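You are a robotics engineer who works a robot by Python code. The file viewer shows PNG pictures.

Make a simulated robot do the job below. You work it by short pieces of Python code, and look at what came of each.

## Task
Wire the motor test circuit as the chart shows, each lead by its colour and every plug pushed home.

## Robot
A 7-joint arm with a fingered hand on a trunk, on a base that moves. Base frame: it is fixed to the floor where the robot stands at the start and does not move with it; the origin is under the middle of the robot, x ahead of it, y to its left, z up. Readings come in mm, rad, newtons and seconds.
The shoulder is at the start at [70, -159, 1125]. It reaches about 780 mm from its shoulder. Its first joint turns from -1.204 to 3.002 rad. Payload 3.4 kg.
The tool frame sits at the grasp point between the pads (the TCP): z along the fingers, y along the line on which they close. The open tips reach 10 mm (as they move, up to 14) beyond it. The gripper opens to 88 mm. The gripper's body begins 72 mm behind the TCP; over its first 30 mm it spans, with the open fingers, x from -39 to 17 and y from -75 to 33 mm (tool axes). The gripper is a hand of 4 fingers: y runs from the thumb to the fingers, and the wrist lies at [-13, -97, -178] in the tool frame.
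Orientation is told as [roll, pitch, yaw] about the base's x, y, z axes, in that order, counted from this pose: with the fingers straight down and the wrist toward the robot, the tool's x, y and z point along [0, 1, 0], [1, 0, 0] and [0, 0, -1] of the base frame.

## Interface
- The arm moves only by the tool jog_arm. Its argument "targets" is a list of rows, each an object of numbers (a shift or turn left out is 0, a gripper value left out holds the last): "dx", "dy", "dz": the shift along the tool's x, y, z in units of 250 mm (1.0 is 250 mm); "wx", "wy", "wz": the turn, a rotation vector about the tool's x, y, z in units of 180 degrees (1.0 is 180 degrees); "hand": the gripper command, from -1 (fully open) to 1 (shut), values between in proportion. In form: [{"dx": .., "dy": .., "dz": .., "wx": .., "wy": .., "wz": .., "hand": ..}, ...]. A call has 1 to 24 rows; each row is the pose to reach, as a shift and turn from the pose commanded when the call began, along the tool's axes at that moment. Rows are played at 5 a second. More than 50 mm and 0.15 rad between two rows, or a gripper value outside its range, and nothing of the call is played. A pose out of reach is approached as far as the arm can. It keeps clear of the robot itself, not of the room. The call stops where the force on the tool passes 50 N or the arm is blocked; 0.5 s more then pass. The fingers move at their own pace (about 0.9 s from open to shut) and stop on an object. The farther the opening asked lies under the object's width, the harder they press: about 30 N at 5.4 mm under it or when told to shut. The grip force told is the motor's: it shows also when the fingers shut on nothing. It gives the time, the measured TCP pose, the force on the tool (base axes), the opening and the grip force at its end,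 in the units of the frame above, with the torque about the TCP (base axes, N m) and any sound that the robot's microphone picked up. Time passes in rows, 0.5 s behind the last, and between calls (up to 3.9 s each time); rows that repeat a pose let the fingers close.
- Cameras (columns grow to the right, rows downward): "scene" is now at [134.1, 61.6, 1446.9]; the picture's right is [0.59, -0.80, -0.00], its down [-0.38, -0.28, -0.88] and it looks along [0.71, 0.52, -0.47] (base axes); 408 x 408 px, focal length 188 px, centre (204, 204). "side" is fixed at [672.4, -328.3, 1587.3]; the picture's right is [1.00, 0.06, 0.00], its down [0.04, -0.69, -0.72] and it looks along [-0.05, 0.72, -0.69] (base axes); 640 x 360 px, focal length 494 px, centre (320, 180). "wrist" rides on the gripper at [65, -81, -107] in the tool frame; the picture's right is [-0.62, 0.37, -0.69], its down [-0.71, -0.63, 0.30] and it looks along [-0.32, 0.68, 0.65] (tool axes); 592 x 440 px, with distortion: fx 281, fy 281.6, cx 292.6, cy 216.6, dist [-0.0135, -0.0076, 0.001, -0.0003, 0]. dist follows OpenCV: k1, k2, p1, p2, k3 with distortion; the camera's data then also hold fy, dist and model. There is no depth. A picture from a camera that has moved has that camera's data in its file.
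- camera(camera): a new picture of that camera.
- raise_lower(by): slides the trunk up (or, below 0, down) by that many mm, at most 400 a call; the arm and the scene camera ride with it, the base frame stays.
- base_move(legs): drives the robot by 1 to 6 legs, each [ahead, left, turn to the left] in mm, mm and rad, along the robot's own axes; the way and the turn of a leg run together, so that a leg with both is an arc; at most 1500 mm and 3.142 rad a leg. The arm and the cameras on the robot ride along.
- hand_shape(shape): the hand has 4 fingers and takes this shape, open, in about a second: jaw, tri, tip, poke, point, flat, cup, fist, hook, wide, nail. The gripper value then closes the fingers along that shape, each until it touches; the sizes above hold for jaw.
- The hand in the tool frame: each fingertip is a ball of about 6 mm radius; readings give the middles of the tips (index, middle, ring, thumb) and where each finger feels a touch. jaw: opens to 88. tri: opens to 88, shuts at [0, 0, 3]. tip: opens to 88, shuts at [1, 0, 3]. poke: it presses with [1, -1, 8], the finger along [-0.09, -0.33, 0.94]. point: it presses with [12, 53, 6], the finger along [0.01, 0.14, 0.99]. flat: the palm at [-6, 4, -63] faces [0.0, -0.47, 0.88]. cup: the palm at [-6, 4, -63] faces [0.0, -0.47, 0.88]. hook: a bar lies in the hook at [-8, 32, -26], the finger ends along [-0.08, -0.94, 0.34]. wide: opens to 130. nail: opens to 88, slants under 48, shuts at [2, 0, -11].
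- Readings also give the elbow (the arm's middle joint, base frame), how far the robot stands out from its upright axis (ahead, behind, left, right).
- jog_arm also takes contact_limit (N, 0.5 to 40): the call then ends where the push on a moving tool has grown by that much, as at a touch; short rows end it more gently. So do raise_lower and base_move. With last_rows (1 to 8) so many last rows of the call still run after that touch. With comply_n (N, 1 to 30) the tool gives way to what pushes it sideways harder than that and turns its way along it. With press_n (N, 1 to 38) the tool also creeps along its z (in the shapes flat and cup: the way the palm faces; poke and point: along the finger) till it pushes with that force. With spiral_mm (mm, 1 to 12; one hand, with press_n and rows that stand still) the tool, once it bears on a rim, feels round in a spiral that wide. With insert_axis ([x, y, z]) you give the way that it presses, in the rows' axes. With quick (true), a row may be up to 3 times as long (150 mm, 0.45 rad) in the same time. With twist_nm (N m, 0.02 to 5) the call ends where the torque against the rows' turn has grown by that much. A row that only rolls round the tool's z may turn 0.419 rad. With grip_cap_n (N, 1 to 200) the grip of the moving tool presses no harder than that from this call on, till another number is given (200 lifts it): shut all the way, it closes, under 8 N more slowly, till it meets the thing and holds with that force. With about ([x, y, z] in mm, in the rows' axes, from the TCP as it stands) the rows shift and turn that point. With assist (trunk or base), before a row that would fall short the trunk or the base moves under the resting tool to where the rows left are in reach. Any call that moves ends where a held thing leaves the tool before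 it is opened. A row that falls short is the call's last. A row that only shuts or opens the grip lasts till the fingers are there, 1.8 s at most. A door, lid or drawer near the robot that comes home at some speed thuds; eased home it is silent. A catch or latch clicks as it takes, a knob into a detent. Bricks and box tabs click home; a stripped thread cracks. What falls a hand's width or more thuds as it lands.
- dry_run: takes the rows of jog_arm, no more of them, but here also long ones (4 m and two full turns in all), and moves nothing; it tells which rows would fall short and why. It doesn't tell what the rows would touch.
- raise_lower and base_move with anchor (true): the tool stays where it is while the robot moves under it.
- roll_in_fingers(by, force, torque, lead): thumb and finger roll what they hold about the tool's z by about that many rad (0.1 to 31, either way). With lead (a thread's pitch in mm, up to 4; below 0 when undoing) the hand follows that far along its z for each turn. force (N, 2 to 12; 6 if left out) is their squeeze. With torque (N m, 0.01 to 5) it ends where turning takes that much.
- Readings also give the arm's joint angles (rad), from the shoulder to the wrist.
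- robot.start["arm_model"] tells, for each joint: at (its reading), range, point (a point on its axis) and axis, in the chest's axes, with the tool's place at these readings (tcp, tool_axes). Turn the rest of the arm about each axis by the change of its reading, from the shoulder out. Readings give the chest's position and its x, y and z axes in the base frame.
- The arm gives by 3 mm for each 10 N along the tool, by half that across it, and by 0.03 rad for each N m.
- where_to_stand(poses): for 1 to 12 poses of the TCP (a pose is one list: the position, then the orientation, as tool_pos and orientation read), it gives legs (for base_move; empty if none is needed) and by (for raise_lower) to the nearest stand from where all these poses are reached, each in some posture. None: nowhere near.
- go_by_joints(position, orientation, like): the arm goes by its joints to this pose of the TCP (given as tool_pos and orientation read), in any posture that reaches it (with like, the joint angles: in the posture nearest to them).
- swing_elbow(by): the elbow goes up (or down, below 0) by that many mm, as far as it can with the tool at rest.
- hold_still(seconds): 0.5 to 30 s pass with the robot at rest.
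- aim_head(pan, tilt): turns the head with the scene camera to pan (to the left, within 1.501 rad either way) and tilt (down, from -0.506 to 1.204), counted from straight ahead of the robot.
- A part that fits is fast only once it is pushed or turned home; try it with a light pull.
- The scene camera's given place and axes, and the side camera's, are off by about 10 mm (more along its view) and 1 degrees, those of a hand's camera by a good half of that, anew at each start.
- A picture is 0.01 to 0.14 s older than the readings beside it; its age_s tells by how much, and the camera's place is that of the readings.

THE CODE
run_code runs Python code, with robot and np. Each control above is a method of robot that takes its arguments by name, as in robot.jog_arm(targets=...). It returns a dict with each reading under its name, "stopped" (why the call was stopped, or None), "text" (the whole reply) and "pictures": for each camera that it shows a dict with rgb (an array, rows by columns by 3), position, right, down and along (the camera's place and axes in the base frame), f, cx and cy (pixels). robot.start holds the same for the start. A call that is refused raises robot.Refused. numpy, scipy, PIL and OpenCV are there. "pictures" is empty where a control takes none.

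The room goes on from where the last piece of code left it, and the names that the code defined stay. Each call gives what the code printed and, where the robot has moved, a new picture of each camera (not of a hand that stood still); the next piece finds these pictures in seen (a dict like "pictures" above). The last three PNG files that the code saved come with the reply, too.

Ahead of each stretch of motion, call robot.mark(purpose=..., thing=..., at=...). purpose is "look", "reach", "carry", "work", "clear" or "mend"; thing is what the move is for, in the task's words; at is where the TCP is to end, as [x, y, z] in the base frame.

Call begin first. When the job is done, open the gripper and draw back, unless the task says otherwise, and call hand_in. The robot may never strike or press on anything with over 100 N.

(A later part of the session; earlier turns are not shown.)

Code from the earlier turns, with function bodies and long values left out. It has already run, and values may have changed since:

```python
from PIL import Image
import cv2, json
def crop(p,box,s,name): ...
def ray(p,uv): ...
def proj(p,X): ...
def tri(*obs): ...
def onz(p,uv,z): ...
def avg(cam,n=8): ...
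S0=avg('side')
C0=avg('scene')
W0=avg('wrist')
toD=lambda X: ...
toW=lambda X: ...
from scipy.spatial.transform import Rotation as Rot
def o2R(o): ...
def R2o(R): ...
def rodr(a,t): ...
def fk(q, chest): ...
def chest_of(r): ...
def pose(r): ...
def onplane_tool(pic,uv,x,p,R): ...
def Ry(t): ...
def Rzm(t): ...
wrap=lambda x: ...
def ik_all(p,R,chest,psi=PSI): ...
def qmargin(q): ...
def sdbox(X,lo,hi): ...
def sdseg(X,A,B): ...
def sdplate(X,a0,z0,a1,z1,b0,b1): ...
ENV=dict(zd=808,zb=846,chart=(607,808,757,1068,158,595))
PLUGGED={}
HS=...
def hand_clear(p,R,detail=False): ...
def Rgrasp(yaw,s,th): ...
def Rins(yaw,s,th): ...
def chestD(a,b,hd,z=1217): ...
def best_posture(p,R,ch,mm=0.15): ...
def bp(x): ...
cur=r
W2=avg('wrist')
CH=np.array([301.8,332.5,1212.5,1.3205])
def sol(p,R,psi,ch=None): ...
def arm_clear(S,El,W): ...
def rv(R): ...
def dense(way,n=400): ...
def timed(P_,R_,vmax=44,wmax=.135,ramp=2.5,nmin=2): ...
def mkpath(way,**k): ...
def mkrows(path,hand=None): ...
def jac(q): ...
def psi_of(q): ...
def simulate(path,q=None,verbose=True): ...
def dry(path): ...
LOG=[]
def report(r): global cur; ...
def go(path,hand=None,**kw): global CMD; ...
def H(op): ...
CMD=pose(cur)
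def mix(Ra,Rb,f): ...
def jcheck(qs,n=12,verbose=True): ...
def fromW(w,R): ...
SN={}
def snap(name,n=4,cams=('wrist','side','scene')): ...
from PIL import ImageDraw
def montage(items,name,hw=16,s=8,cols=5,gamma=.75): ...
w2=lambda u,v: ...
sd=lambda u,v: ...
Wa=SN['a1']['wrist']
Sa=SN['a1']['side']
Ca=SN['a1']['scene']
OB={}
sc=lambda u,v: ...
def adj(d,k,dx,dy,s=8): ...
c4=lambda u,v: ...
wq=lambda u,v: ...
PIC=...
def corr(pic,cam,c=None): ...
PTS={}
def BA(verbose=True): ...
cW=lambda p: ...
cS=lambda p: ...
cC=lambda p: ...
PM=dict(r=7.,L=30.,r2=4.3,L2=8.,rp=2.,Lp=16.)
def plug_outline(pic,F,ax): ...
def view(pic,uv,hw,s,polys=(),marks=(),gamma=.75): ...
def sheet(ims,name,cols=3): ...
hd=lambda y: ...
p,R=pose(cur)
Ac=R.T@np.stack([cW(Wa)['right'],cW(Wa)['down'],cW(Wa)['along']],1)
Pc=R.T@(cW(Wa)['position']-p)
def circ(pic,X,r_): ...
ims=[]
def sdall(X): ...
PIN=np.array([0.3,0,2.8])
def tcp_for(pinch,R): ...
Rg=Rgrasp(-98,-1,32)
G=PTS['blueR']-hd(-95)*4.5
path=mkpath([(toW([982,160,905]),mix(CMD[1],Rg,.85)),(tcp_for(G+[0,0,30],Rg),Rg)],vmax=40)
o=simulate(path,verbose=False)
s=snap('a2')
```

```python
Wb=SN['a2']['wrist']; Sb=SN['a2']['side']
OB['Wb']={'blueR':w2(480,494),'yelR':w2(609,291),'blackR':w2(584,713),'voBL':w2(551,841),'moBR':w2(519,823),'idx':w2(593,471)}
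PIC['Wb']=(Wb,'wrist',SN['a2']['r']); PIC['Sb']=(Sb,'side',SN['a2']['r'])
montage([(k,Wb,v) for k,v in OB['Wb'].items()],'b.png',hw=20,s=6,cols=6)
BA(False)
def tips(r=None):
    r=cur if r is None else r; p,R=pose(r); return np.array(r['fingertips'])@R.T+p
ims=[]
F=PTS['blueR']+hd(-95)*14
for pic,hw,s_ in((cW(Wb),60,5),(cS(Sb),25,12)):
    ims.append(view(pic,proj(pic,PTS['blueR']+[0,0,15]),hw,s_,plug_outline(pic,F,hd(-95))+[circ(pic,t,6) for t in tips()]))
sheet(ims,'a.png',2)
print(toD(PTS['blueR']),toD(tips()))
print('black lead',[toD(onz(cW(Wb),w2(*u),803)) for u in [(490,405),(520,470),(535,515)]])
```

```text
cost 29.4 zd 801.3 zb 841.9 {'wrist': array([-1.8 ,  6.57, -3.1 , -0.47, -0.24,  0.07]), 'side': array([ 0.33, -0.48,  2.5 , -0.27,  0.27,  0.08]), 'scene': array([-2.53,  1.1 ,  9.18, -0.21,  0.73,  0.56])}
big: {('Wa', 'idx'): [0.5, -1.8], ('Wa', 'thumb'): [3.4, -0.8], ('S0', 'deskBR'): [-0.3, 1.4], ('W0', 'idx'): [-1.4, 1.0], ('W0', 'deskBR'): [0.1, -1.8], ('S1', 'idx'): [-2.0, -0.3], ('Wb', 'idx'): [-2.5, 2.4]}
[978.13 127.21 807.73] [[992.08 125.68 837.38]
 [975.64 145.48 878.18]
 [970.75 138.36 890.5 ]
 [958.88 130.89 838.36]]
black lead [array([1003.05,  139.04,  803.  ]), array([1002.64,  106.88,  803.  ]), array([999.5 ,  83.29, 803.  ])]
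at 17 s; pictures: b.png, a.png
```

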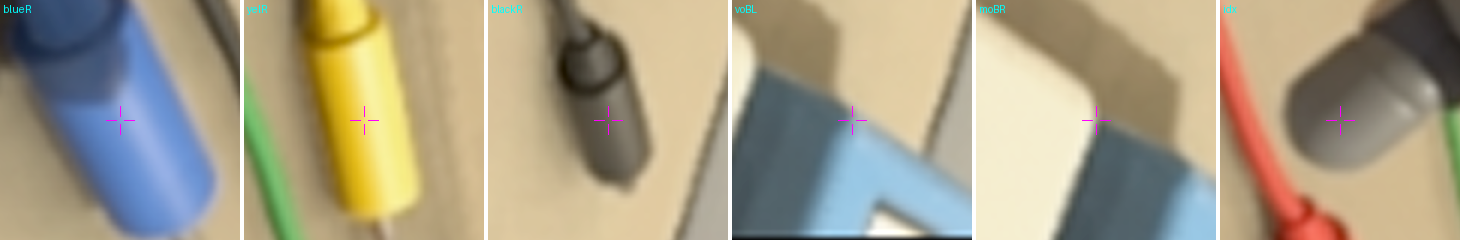

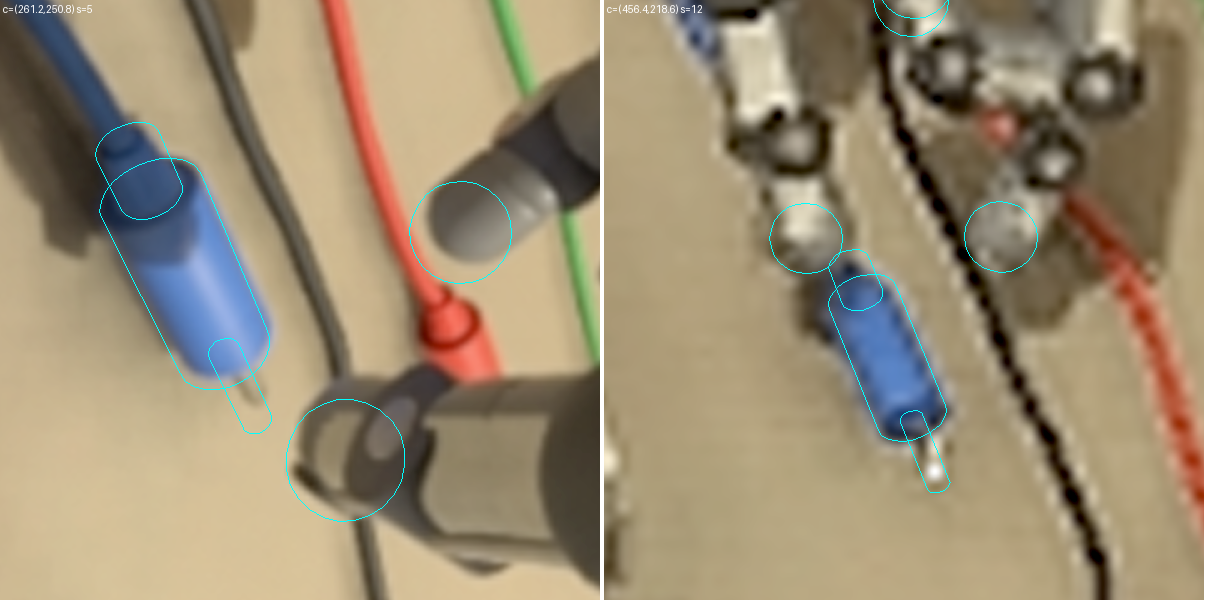

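```python
PM.update(r=5.6,L=28.,r2=3.6,L2=8.,rp=2.,Lp=13.)
def pinch(r=None):
    t=tips(r); return (t[0]+t[3])/2
def shifted(d,R=None): return (CMD[0]+np.array(d),CMD[1] if R is None else R)
G=PTS['blueR']-hd(-95)*4.0
d=G-pinch(); dz=807.3-pinch()[2]; d[2]=0; print(toD(d),dz)
path=[shifted(d*f+[0,0,z]) for f,z in[(.4,dz*.2),(.9,dz*.5),(1,dz+7),(1,dz+4),(1,dz+2.5),(1,dz+1.5),(1,dz+.5),(1,dz-.5),(1,dz-1.5),(1,dz-2.5)]]
r=go(path,contact_limit=2.5)
print(toD(tips()))
s=snap('a3')
ims=[]
for pic,hw,s_ in((cW(s['wrist']),60,5),(cS(s['side']),25,12)):
    ims.append(view(pic,proj(pic,PTS['blueR']),hw,s_,plug_outline(pic,F,hd(-95))+[circ(pic,t,6) for t in tips()]))
sheet(ims,'a.png',2)
```

```text
[3.   2.91 0.  ] -30.572649262643836
stopped stopped in row 9: the force on the tool changed by as much as was asked; the commanded pose now lies on the row's line, as far along as the tool got | tcpD [980.19 135.   811.  ] | err [0. 0. 0.] [0. 0. 0.] | F [0.66 0.14 1.  ] M [-0.05, -0.01, -0.01] | open 19.8 0.0 | q [ 2.17  1.14 -0.39  1.69 -2.31 -0.85  2.05] psi 12 trunk 1212
    fingertips: [[-0.5, 16.6, 3.8], [-7.5, -2.6, -39.9], [-20.6, -6.5, -46.2], [-0.1, -18.0, 2.7]]
    joints allow a turn about the tool's z of: [1.92, -2.443]
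    stopped in row 9: the force on the tool changed by as much as was asked; the commanded pose now lies on the row's line, as far along as the tool got
[[996.27 130.25 808.02]
 [979.78 150.08 848.78]
 [974.85 142.96 861.09]
 [962.15 136.02 808.8 ]]
at 20 s; pictures: scene, wrist, side, a.png
```

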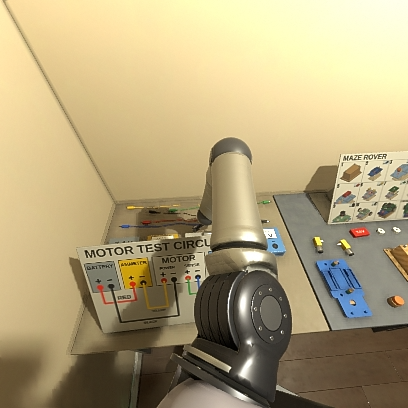

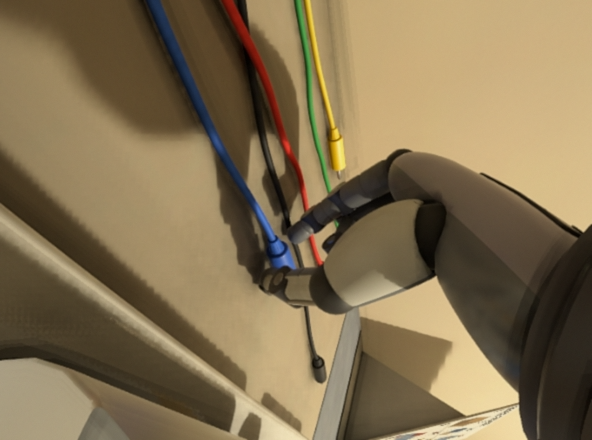

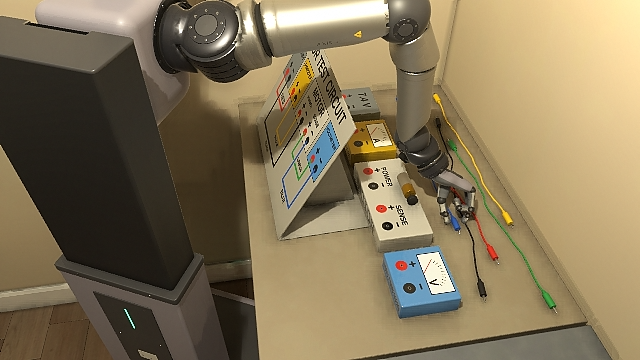

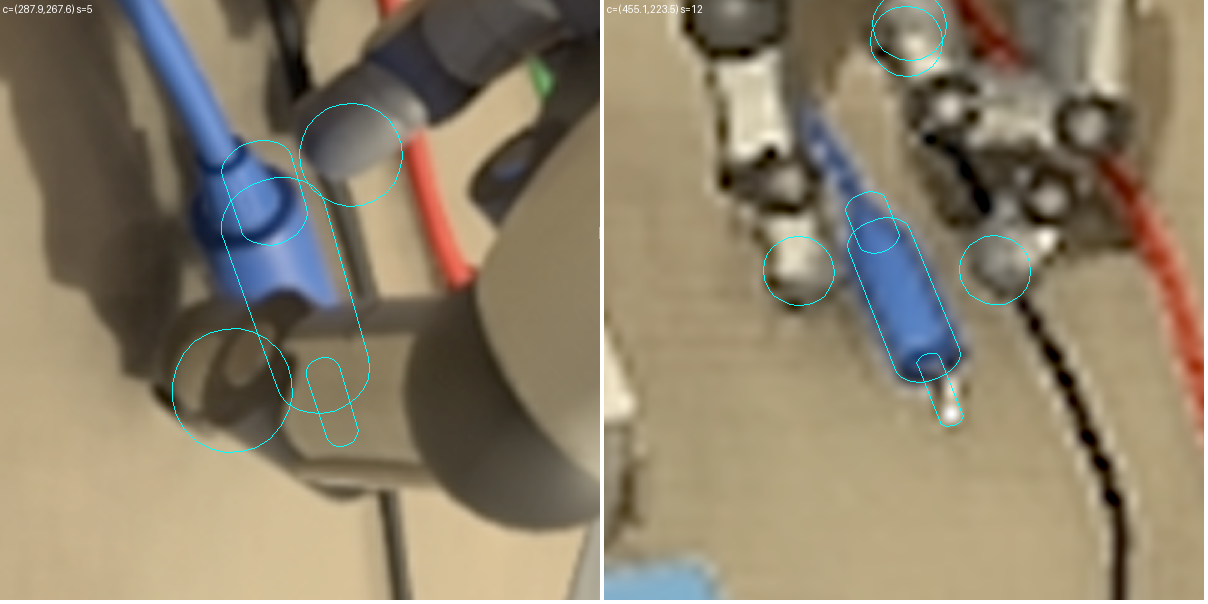

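```python
Wc=SN['a3']['wrist']
PIC['Wc']=(Wc,'wrist',SN['a3']['r'])
ims=[view(Wc,(285,255),45,7),view(Wb,(265,245),45,7),view(Wc,(337,152),20,12),view(Wc,(320,368),20,12),view(Wa,(165,302),15,16),view(Wb,(232,230),20,12)]
sheet(ims[:2],'a.png',2); sheet(ims[2:],'b.png',2)
```

```text
at 20 s; pictures: a.png, b.png
```

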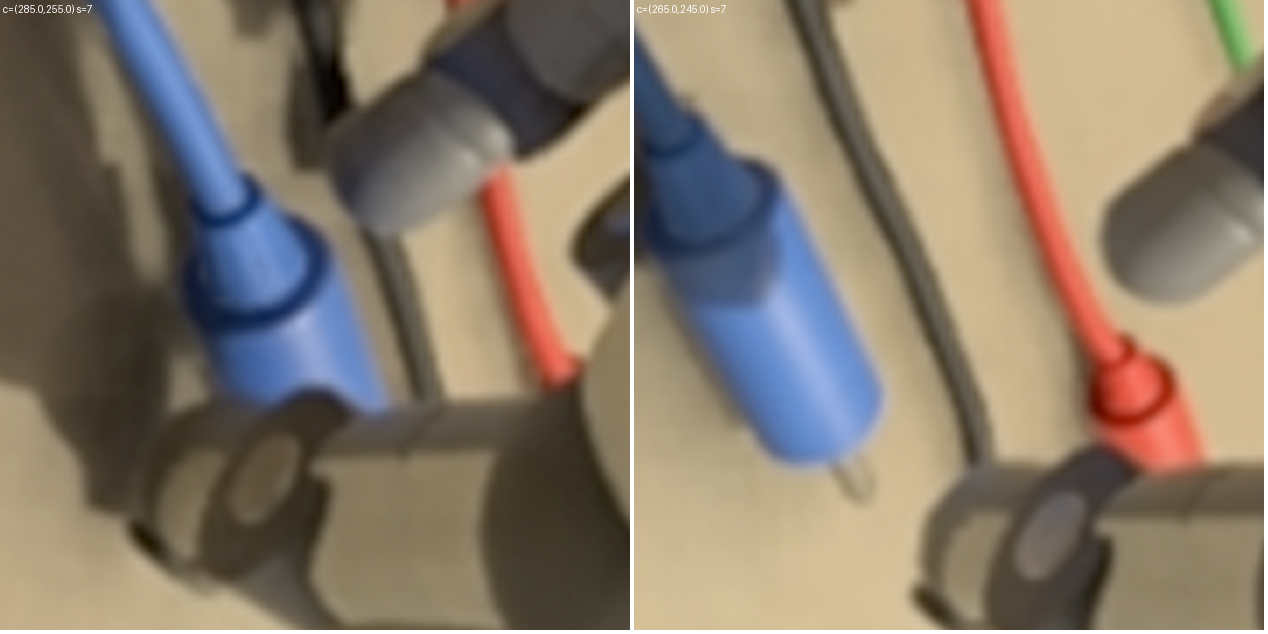

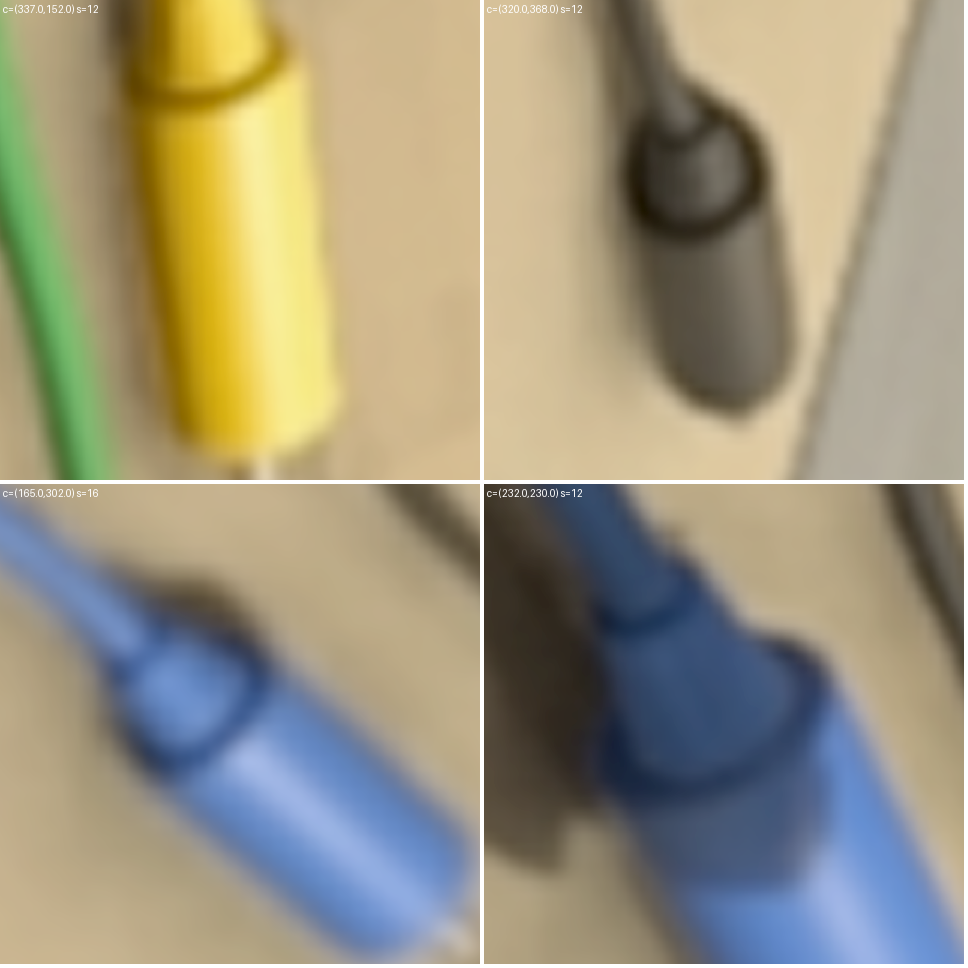

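```python
OB['Wc']={'rearb':(276.9,248.9),'yelR':(336.7,152.8),'blackR':(319,369.3),'idx':(240+385/7,210+180/7)}
OB['Wb']['rearb']=(231.2,229.5); OB['Wa']['rearb']=(162,299.9); OB['Wb']['idx']=(220+(1162-634)/7,200+245/7)
BA(False)
print({k:toD(PTS[k]) for k in('rearb','blueR','yelR','blackR','V-','S-')}); print(toD(tips()))
rr=[robot.hold_still] # not called
for n in('a1','a2','a3'):
    r_=SN[n]['r'];p,R=pose(r_);w=SN[n]['wrist'];pf,Rf,_,_=fk(np.array(r_['joint angles']),CH)
    print(R.T@(w['position']-p),R.T@w['along'],R.T@w['right'],'fk diff',toD(pf-p),np.degrees(rv(Rf@R.T)))
```

```text
cost 42.5 zd 800.5 zb 841.6 {'wrist': array([-0.88,  6.7 , -4.26, -0.5 , -0.35,  0.11]), 'side': array([-0.48,  0.21,  2.61, -0.24,  0.31,  0.12]), 'scene': array([-2.41,  0.79,  9.02, -0.25,  0.71,  0.6 ])}
big: {('Wa', 'idx'): [-0.5, -2.3], ('Wa', 'thumb'): [2.3, -1.8], ('Wa', 'yelR'): [-0.6, -1.4], ('S0', 'deskBR'): [-0.3, 1.4], ('W0', 'idx'): [-2.3, 0.8], ('W0', 'deskBR'): [0.1, -1.8], ('S1', 'idx'): [-1.9, -0.3], ('Wb', 'idx'): [-2.9, 1.9], ('Wc', 'idx'): [2.1, 2.4]}
{'rearb': array([979.19, 141.65, 806.57]), 'blueR': array([978.06, 127.23, 807.  ]), 'yelR': array([1091.54,  119.73,  807.49]), 'blackR': array([963.82, -35.15, 807.39]), 'V-': array([821.31, -26.63, 841.68]), 'S-': array([825.09, 121.05, 841.59])}
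[[996.27 130.25 808.02]
 [979.78 150.08 848.78]
 [974.85 142.96 861.09]
 [962.15 136.02 808.8 ]]
[  64.09  -82.19 -106.92] [-0.32  0.68  0.66] [-0.62  0.37 -0.69] fk diff [-2.97  1.22  1.55] [ 0.09 -0.13 -0.07]
[  65.35  -80.43 -109.42] [-0.33  0.68  0.65] [-0.62  0.37 -0.69] fk diff [-0.59  4.14  1.34] [ 0.15 -0.2  -0.05]
[  66.65  -80.31 -107.36] [-0.32  0.68  0.66] [-0.62  0.37 -0.69] fk diff [-0.74  3.18  1.44] [ 0.03 -0.15  0.08]
at 20 s; pictures: none, as the robot has not moved
```

```python
robot.mark(purpose='reach',thing='blue lead, right plug',at=[round(x) for x in CMD[0]])
pp=shifted([0,0,-1.0])
r=go([pp,pp,pp,pp],hand=[H(16),H(10),1,1])
s=snap('a4')
sheet([view(s['wrist'],(285,255),45,7),view(s['side'],(457,220),22,14)],'a.png',2); print(toD(tips()))
```

```text
stopped None | tcpD [981.23 137.41 814.6 ] | err [1.05 2.41 4.6 ] [-0.09 -0.22 -0.06] | F [ 1.31  0.28 11.2 ] M [-0.01, -0.01, 0.02] | open 10.1 14.2 | q [ 2.18  1.14 -0.39  1.69 -2.31 -0.85  2.05] psi 12 trunk 1212
    mean force: [1.0, 0.06, 7.26]
    fingertips: [[0.1, 5.6, 1.2], [-6.9, -2.3, -48.4], [-21.2, -4.6, -53.8], [-1.7, -4.1, -0.5]]
    touch: [[1.8, 4.2, 3.3], -, -, [-0.9, -3.6, 4.6]]
    joints allow a turn about the tool's z of: [1.92, -2.443]
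[[986.7  136.07 813.54]
 [981.69 157.5  859.23]
 [978.08 148.7  871.41]
 [977.01 136.83 815.92]]
at 21 s; pictures: scene, wrist, side, a.png
```

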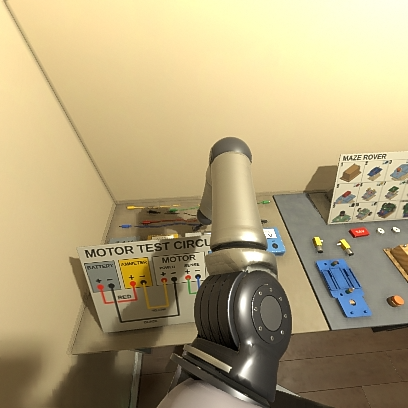

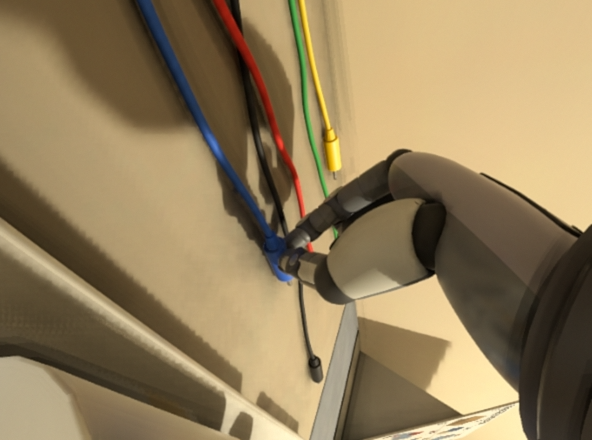

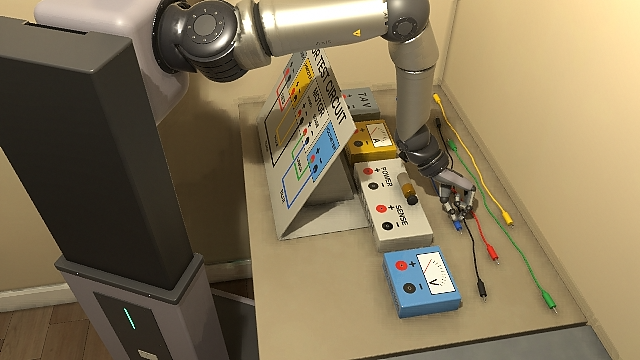

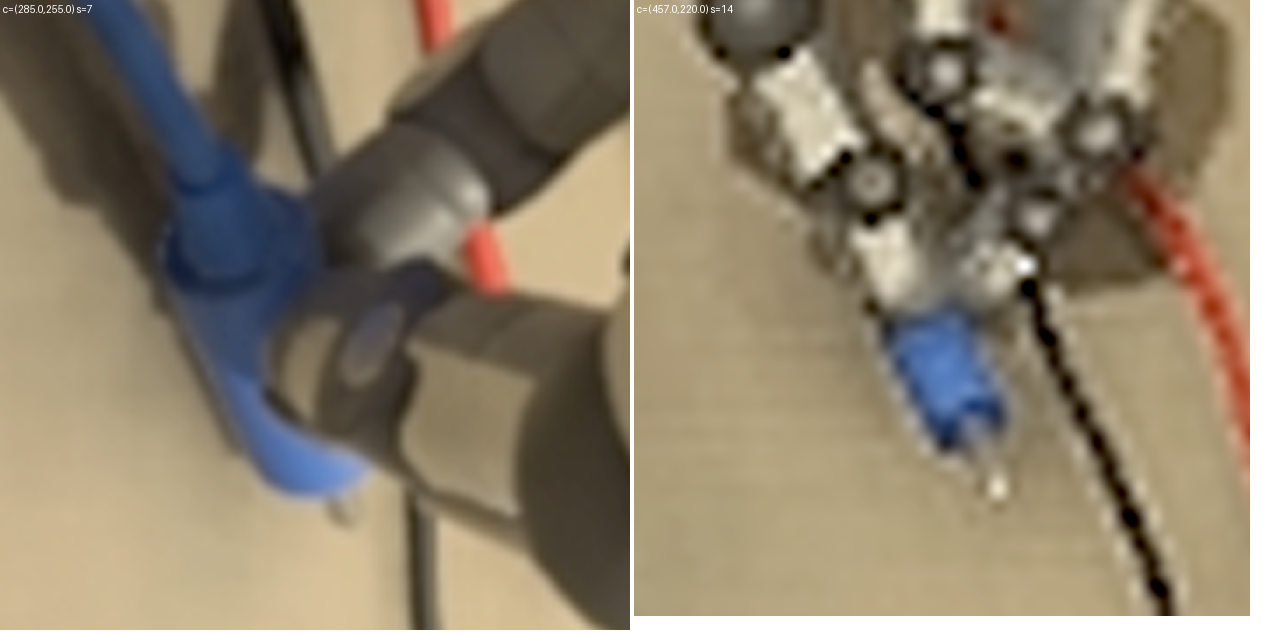

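```python
def camA(w):
    A=np.stack([w['right'],w['down'],w['along']],1);U,_,V=np.linalg.svd(A);return U@V
prs=[(W0,robot.start),(W2,LOG[0] if False else SN['a1']['r'])][:1]+[(SN[n]['wrist'],SN[n]['r']) for n in SN]
TP=np.mean([pose(r_)[1].T@(w['position']-pose(r_)[0]) for w,r_ in prs],0)
TR=Rot.from_matrix([pose(r_)[1].T@camA(w) for w,r_ in prs]).mean().as_matrix(); print(TP)
for w,r_ in prs:
    p,R=pose(r_); R2=camA(w)@TR.T; print(toD(w['position']-R2@TP-p),np.degrees(rv(R2@R.T)))
for i in range(4):
    w=robot.camera(camera='wrist')['pictures']['wrist']; print(w['position'],w['along'])
print(seen['wrist']['position'])
```

```text
[  65.07  -81.05 -107.66]
[ 0.1  -0.58  0.59] [-0.07  0.04  0.05]
[-1.48 -1.01 -0.44] [ 0.07  0.08 -0.06]
[0.72 0.94 1.55] [-0.05 -0.08 -0.06]
[ 0.85  1.17 -1.4 ] [ 0.14  0.03 -0.03]
[-0.3  -0.9  -0.59] [-0.08 -0.08  0.13]
[820.7 482.7 870. ] [ 0.75 -0.54 -0.38]
[820.7 482.7 870. ] [ 0.75 -0.54 -0.38]
[820.7 482.7 870. ] [ 0.75 -0.54 -0.38]
[820.7 482.7 870. ] [ 0.75 -0.54 -0.38]
[820.7 482.7 870. ]
at 21 s; pictures: none, as the robot has not moved
```

```python
def fuse(w,r_):
    p,R=pose(r_); R2=camA(w)@TR.T; Rm=mix(R,R2,.5); p2=w['position']-Rm@TP; pm=(p+p2)/2
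    w=dict(w); w['position']=pm+Rm@TP; w['right'],w['down'],w['along']=(Rm@TR).T
    r2=dict(r_); r2['tool_pos']=pm; r2['orientation']=R2o(Rm); return w,r2
for n in SN: SN[n]['wrist'],SN[n]['r']=fuse(SN[n]['wrist'],SN[n]['r'])
def snap(name,n=4,cams=('wrist','side','scene')):
    s={c:avg(c,n) for c in cams}; s['wrist'],s['r']=fuse(s['wrist'],{k:v for k,v in cur.items() if k!='pictures'}); s['cmd']=CMD; SN[name]=s; return s
for k,n in(('Wa','a1'),('Wb','a2'),('Wc','a3')): PIC[k]=(SN[n]['wrist'],'wrist',SN[n]['r'])
PIC['Sa']=(Sa,'side',SN['a1']['r']); w_,r_=fuse(W0,robot.start); PIC['W0']=(w_,'wrist',r_)
BA(False)
print({k:toD(PTS[k]) for k in('rearb','blueR','yelR','blackR','V-','S-')})
for n in('a3','a4'): print(toD(tips(SN[n]['r']))[[0,3]])
s=SN['a4']; w=cW(s['wrist']); sp=cS(s['side'])
X1,e=tri((w,(240+345/7,210+512/7)),(sp,(460.9,232.8))); print('pin tip',toD(X1),e)
X2=onz(w,(274.3,246.4),806.3); print('rear',toD(X2))
def showplug(s,F,ax,name='a.png',hw=50,extra=()):
    ims=[]
    for pic,h,s_ in((cW(s['wrist']),hw,300/hw),(cS(s['side']),25,12)):
        ims.append(view(pic,proj(pic,F-ax*10),h,s_,plug_outline(pic,F,ax)+[circ(pic,t,6) for t in tips(s['r'])[[0,3]]],[proj(pic,x) for x in extra]))
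    sheet(ims,name,2)
ax=(X1-X2)/np.linalg.norm(X1-X2); print(toD(ax),np.linalg.norm(X1-X2)); showplug(s,X2+28*ax,ax)
```

```text
cost 31.3 zd 800.5 zb 841.6 {'wrist': array([-0.9 ,  6.51, -5.69, -0.62, -0.41,  0.13]), 'side': array([-1.44,  2.01,  3.65, -0.12,  0.34,  0.18]), 'scene': array([-2.73,  0.92,  8.63, -0.26,  0.74,  0.69])}
big: {('Wa', 'thumb'): [1.7, 0.7], ('S0', 'deskBR'): [-0.3, 1.4], ('W0', 'deskBR'): [0.2, -1.9], ('S1', 'idx'): [-1.8, -0.3]}
{'rearb': array([978.02, 142.09, 806.85]), 'blueR': array([977.06, 127.42, 807.01]), 'yelR': array([1090.61,  119.81,  807.56]), 'blackR': array([962.4 , -35.12, 807.61]), 'V-': array([820.28, -26.37, 841.69]), 'S-': array([824.37, 121.37, 841.61])}
[[996.71 130.8  807.39]
 [962.59 136.58 808.18]]
[[986.47 135.61 813.18]
 [976.77 136.37 815.56]]
pin tip [979.95 102.08 806.37] [0.34 0.34]
rear [981.63 140.35 806.3 ]
[-0.04 -1.    0.  ] 38.30891570747938
at 21 s; pictures: a.png
```

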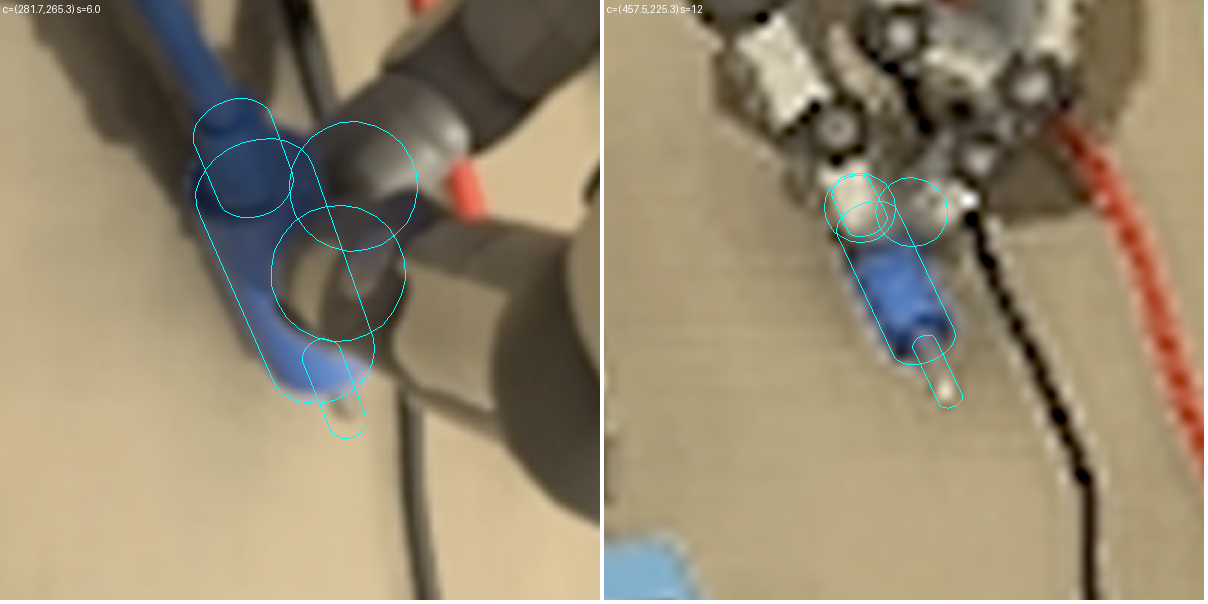

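```python
robot.mark(purpose='mend',thing='blue lead, right plug',at=[round(x) for x in CMD[0]])
Fb=X2+28*ax; axb=ax
pa=shifted(toW([0.3,-0.5,3.0])); pb=shifted(toW([0.6,-1.8,2.0])); pc=shifted(toW([0.6,-1.8,1.0]))
r=go([pa,pa,pb,pc,pc],hand=H(17))
s=snap('a5'); print(toD(tips(s['r']))[[0,3]],toD(pinch(s['r']))); showplug(s,Fb,axb)
```

```text
stopped None | tcpD [981.29 134.09 812.8 ] | err [0.51 0.89 1.8 ] [ 0.06  0.05 -0.06] | F [-1.28  0.23  3.6 ] M [-0.02, 0.0, -0.01] | open 18.0 0.1 | q [ 2.18  1.14 -0.4   1.68 -2.31 -0.84  2.05] psi 11 trunk 1212
    fingertips: [[0.7, 10.1, 1.3], [-6.9, -2.3, -48.4], [-21.2, -4.6, -53.8], [-2.5, -8.0, -0.2]]
    touch: [[2.1, 5.1, 3.4], -, -, [-0.6, -4.6, 3.4]]
    joints allow a turn about the tool's z of: [1.92, -2.443]
[[990.31 131.95 810.39]
 [972.13 132.6  813.41]] [981.22 132.28 811.9 ]
at 24 s; pictures: scene, wrist, side, a.png
```

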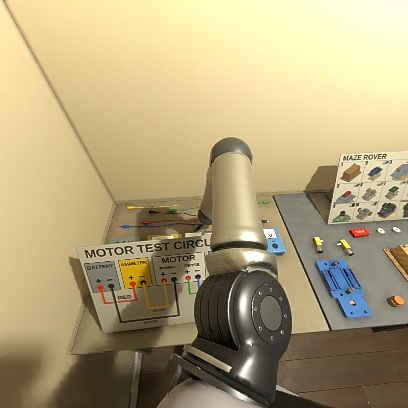

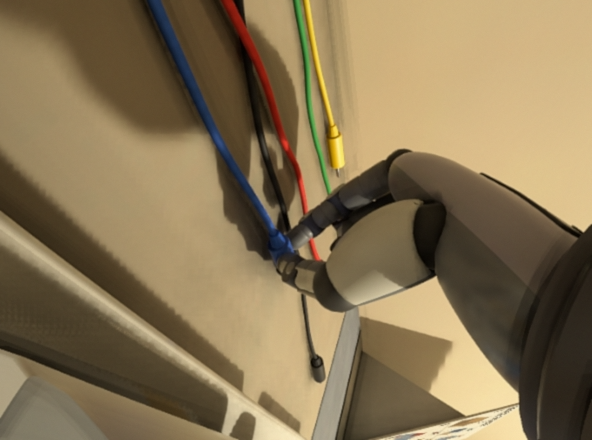

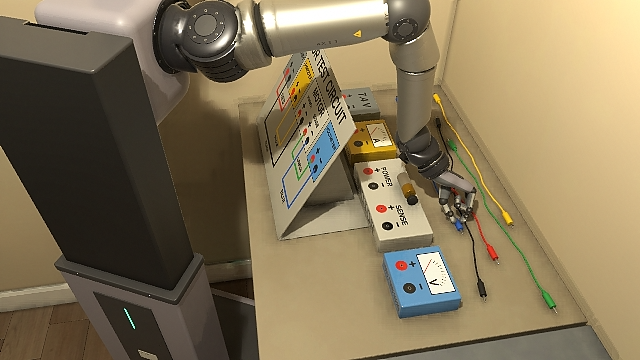

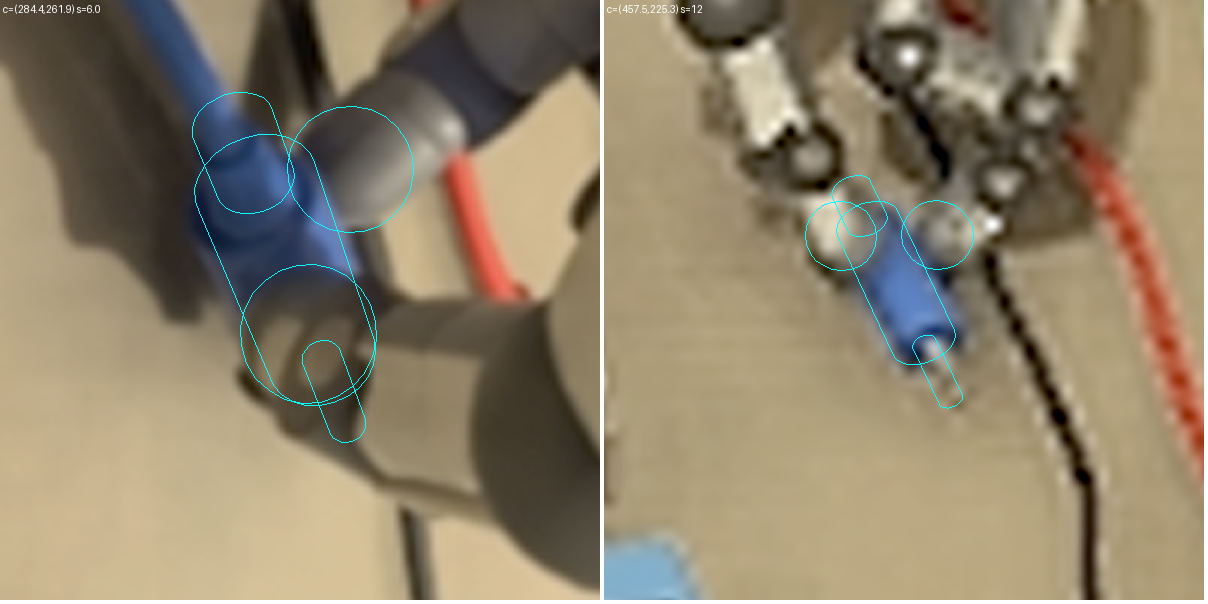

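```python
pa=shifted([0,0,5.0]); pb=shifted([0,0,8.0])
r=go([pa,pb,pb],hand=H(21))
s=snap('a6'); print(toD(tips(s['r']))[[0,3]],toD(pinch(s['r']))); showplug(s,Fb,axb)
```

```text
stopped None | tcpD [982.02 134.1  818.  ] | err [ 1.23  0.91 -1.  ] [ 0.05 -0.06 -0.06] | F [-0.03 -0.1   0.3 ] M [-0.01, 0.0, 0.0] | open 19.5 0.1 | q [ 2.21  1.11 -0.44  1.7  -2.3  -0.83  2.06] psi 10 trunk 1212
    fingertips: [[0.7, 14.6, 2.7], [-7.0, -3.8, -42.1], [-21.1, -5.5, -47.3], [0.1, -15.4, 1.8]]
    joints allow a turn about the tool's z of: [1.92, -2.443]
[[996.03 130.62 815.76]
 [966.32 134.81 816.91]] [981.17 132.71 816.33]
at 26 s; pictures: scene, wrist, side, a.png
```

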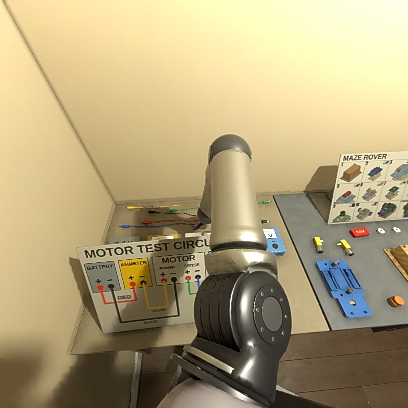

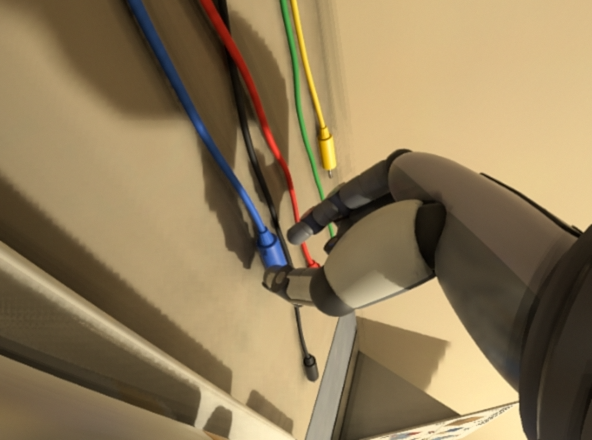

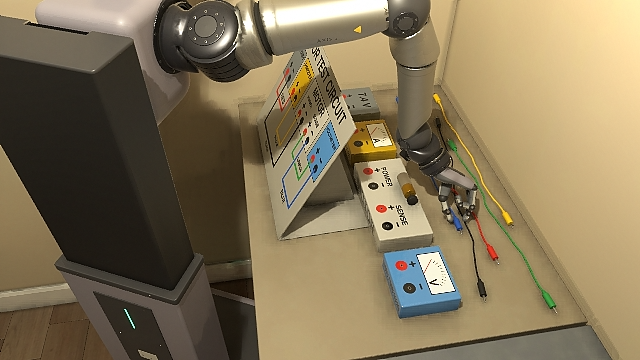

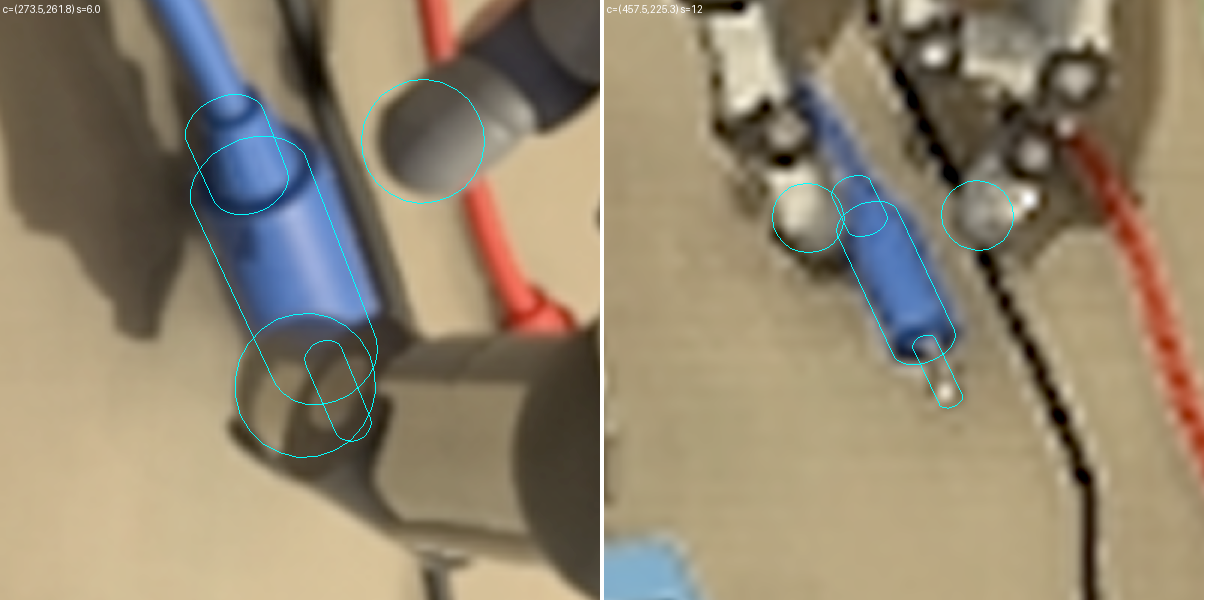

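```python
def down_tool(): return [float(x) for x in CMD[1].T@np.array([0,0,-1.])]
path=[shifted(toW([-1.2,-0.3,z])) for z in(-3,-6,-8,-9,-10,-11,-12,-13)]
r=go(path,contact_limit=3)
print(toD(tips())[[0,3]])
s=snap('a7'); print(toD(tips(s['r']))[[0,3]],toD(pinch(s['r']))); showplug(s,Fb+toW([1,0,0]),axb)
```

```text
stopped stopped in row 7: the force on the tool changed by as much as was asked; the commanded pose now lies on the row's line, as far along as the tool got | tcpD [981.13 134.23 809.8 ] | err [0. 0. 0.] [0. 0. 0.] | F [ 0.04 -0.63  0.4 ] M [0.0, 0.0, -0.02] | open 21.4 0.1 | q [ 2.17  1.14 -0.39  1.69 -2.32 -0.84  2.06] psi 11 trunk 1212
    fingertips: [[-0.6, 16.9, 2.5], [-7.6, -3.3, -40.3], [-21.1, -5.5, -47.3], [0.1, -17.2, 2.3]]
    joints allow a turn about the tool's z of: [1.92, -2.443]
    stopped in row 7: the force on the tool changed by as much as was asked; the commanded pose now lies on the row's line, as far along as the tool got
[[997.59 130.03 807.98]
 [963.94 135.54 807.82]]
[[997.68 129.49 808.04]
 [964.01 134.97 807.88]] [980.85 132.23 807.96]
at 27 s; pictures: scene, wrist, side, a.png
```

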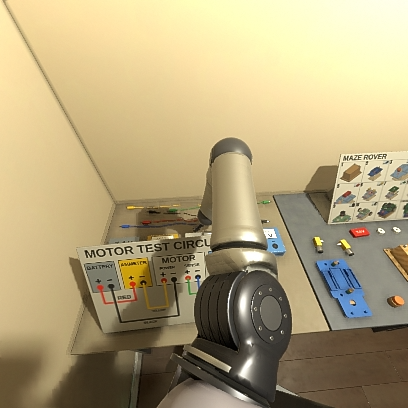

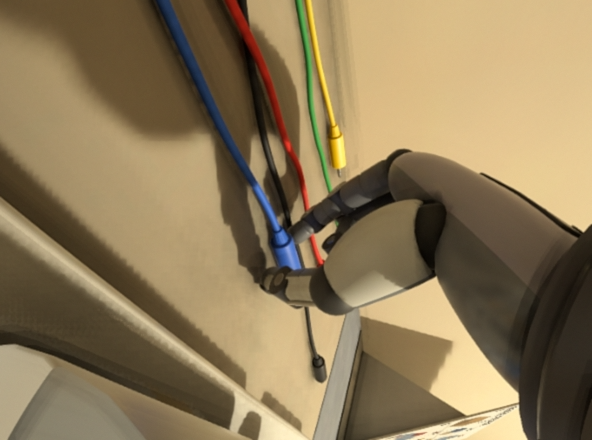

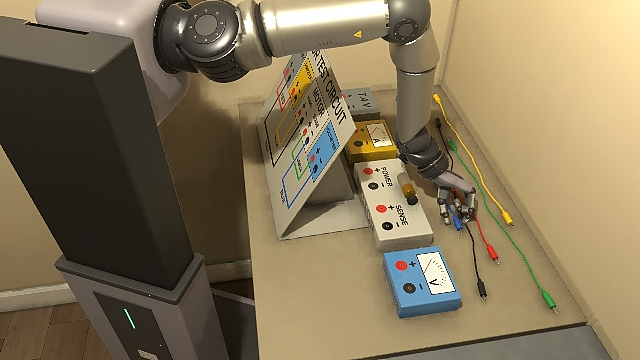

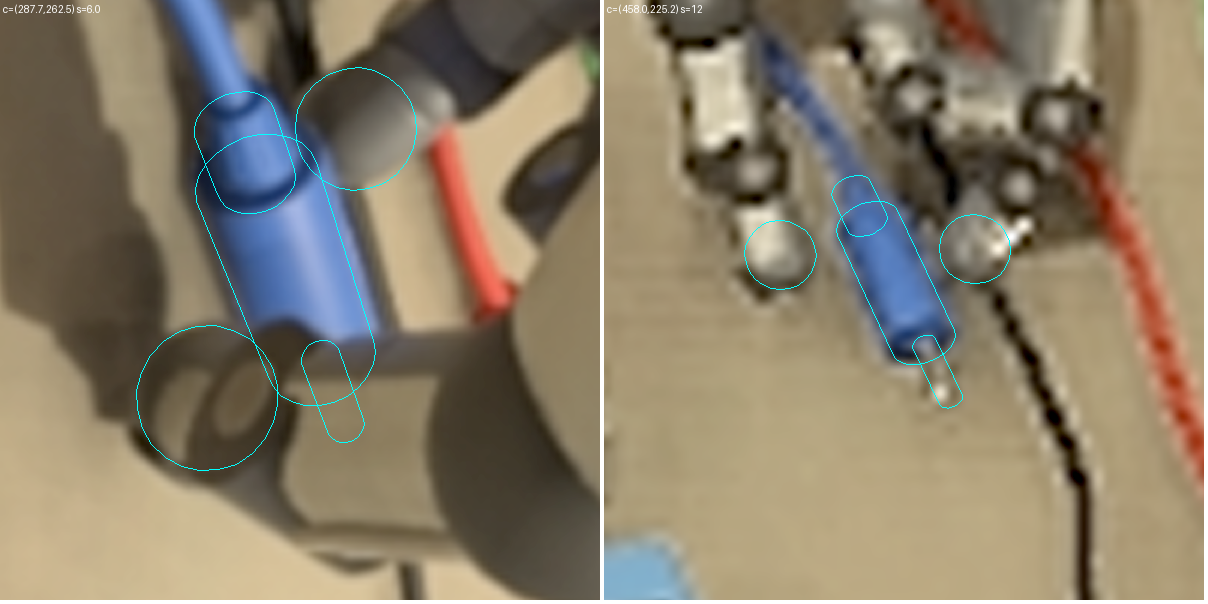

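```python
pa=shifted(toW([2.3,0,0]))
r=go([pa,pa,pa],hand=H(21),press_n=3,insert_axis=down_tool())
print(toD(tips())[[0,3]])
r=go([CMD]*5,hand=1,press_n=3,insert_axis=down_tool(),grip_cap_n=5)
s=snap('a8'); print(toD(tips(s['r']))[[0,3]],toD(pinch(s['r']))); showplug(s,Fb+toW([1.5,0,0]),axb)
```

```text
stopped None | tcpD [982.43 133.69 810.8 ] | err [0. 0. 0.] [0. 0. 0.] | F [-0.26  0.17  3.  ] M [0.01, -0.04, -0.02] | open 21.2 0.0 | q [ 2.17  1.14 -0.39  1.68 -2.31 -0.84  2.05] psi 11 trunk 1212
    mean force: [-0.03, -0.23, 2.48]
    fingertips: [[-0.2, 15.0, 3.5], [-6.8, -3.2, -39.0], [-21.1, -5.5, -47.3], [0.1, -17.2, 2.3]]
    joints allow a turn about the tool's z of: [1.92, -2.443]
[[996.99 129.56 807.93]
 [965.24 134.99 808.82]]
stopped None | tcpD [981.81 132.92 810.6 ] | err [0. 0. 0.] [0. 0. 0.] | F [0.66 0.55 3.5 ] M [0.0, -0.06, -0.02] | open 6.2 5.0 | q [ 2.17  1.14 -0.38  1.68 -2.31 -0.84  2.05] psi 11 trunk 1212
    mean force: [0.66, -0.08, 2.83]
    fingertips: [[1.3, 9.3, 4.6], [-6.6, -2.8, -46.9], [-22.1, -5.5, -53.3], [0.1, -11.5, 2.8]]
    touch: [[1.4, 7.2, 6.4], -, -, [0.5, -6.8, 3.0]]
    joints allow a turn about the tool's z of: [1.92, -2.443]
[[990.73 130.84 805.35]
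 [970.14 133.72 807.55]] [980.43 132.28 806.45]
at 30 s; pictures: scene, wrist, side, a.png
```

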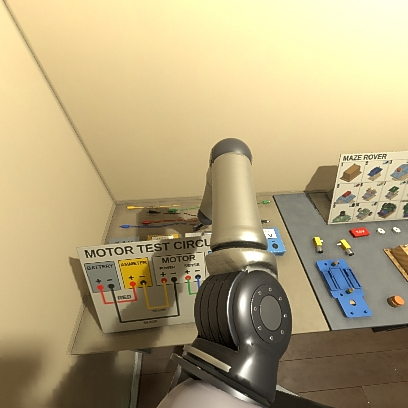

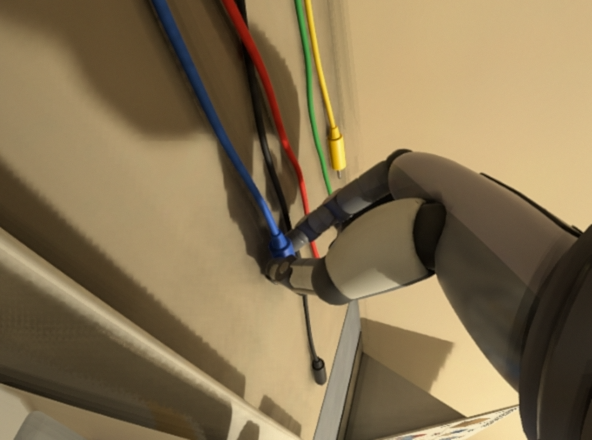

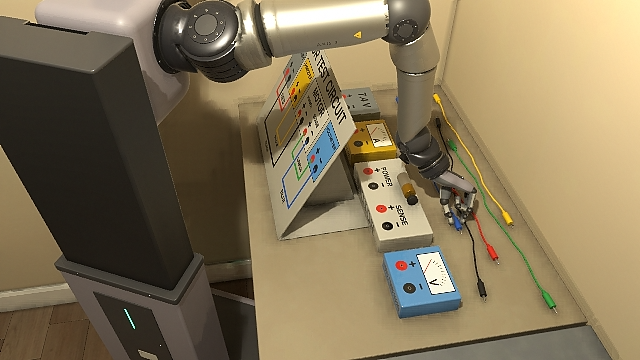

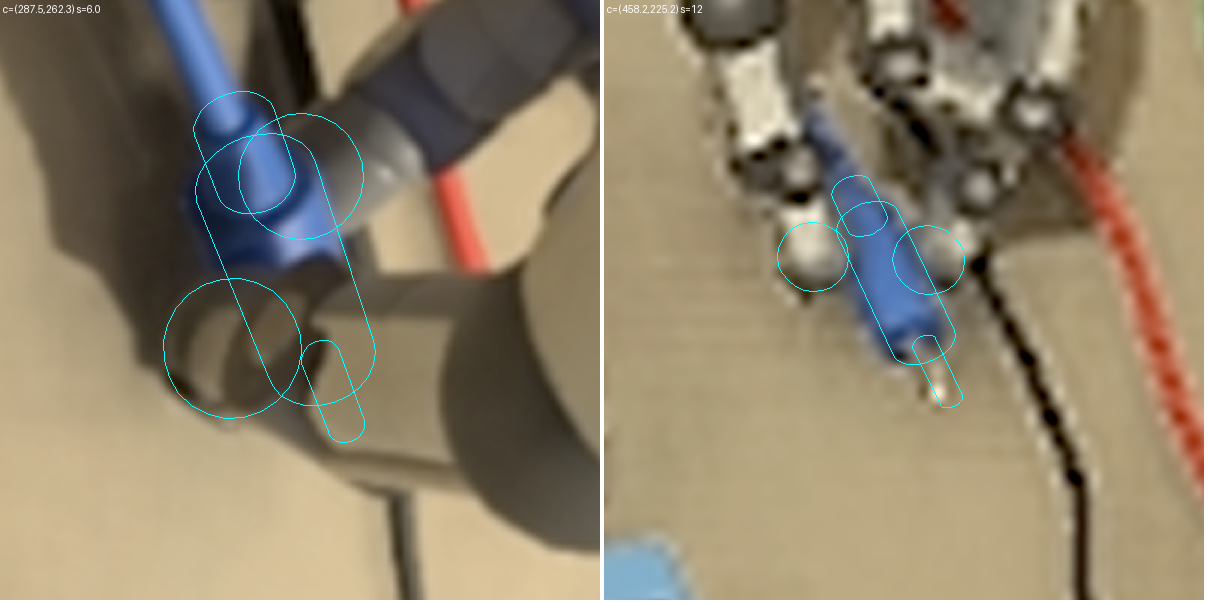

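```python
robot.mark(purpose='carry',thing='blue lead, right plug',at=[round(x) for x in toW([820,-26,862])])
r=go([shifted([0,0,z]) for z in(4,11,18,22)],hand=1,grip_cap_n=12)
s=snap('a9'); print(toD(tips(s['r']))[[0,3]],toD(pinch(s['r'])))
pc_=pinch(s['r']); showplug(s,pc_+axb*19.5,axb)
```

```text
stopped None | tcpD [981.47 134.76 831.8 ] | err [-0.34  1.85 -0.8 ] [0.12 0.04 0.06] | F [-0.14  0.66 -0.8 ] M [0.01, 0.0, -0.03] | open 6.4 5.4 | q [ 2.27  1.07 -0.51  1.74 -2.29 -0.81  2.07] psi 8 trunk 1212
    fingertips: [[1.6, 9.0, 2.8], [-7.0, -2.2, -49.2], [-21.3, -3.6, -53.2], [0.1, -11.5, 2.8]]
    touch: [[1.1, 4.5, 3.8], -, -, [1.1, -6.9, 3.0]]
    joints allow a turn about the tool's z of: [2.094, -2.618]
[[990.95 132.6  828.07]
 [970.47 134.22 828.92]] [980.71 133.41 828.5 ]
at 31 s; pictures: scene, wrist, side, a.png
```

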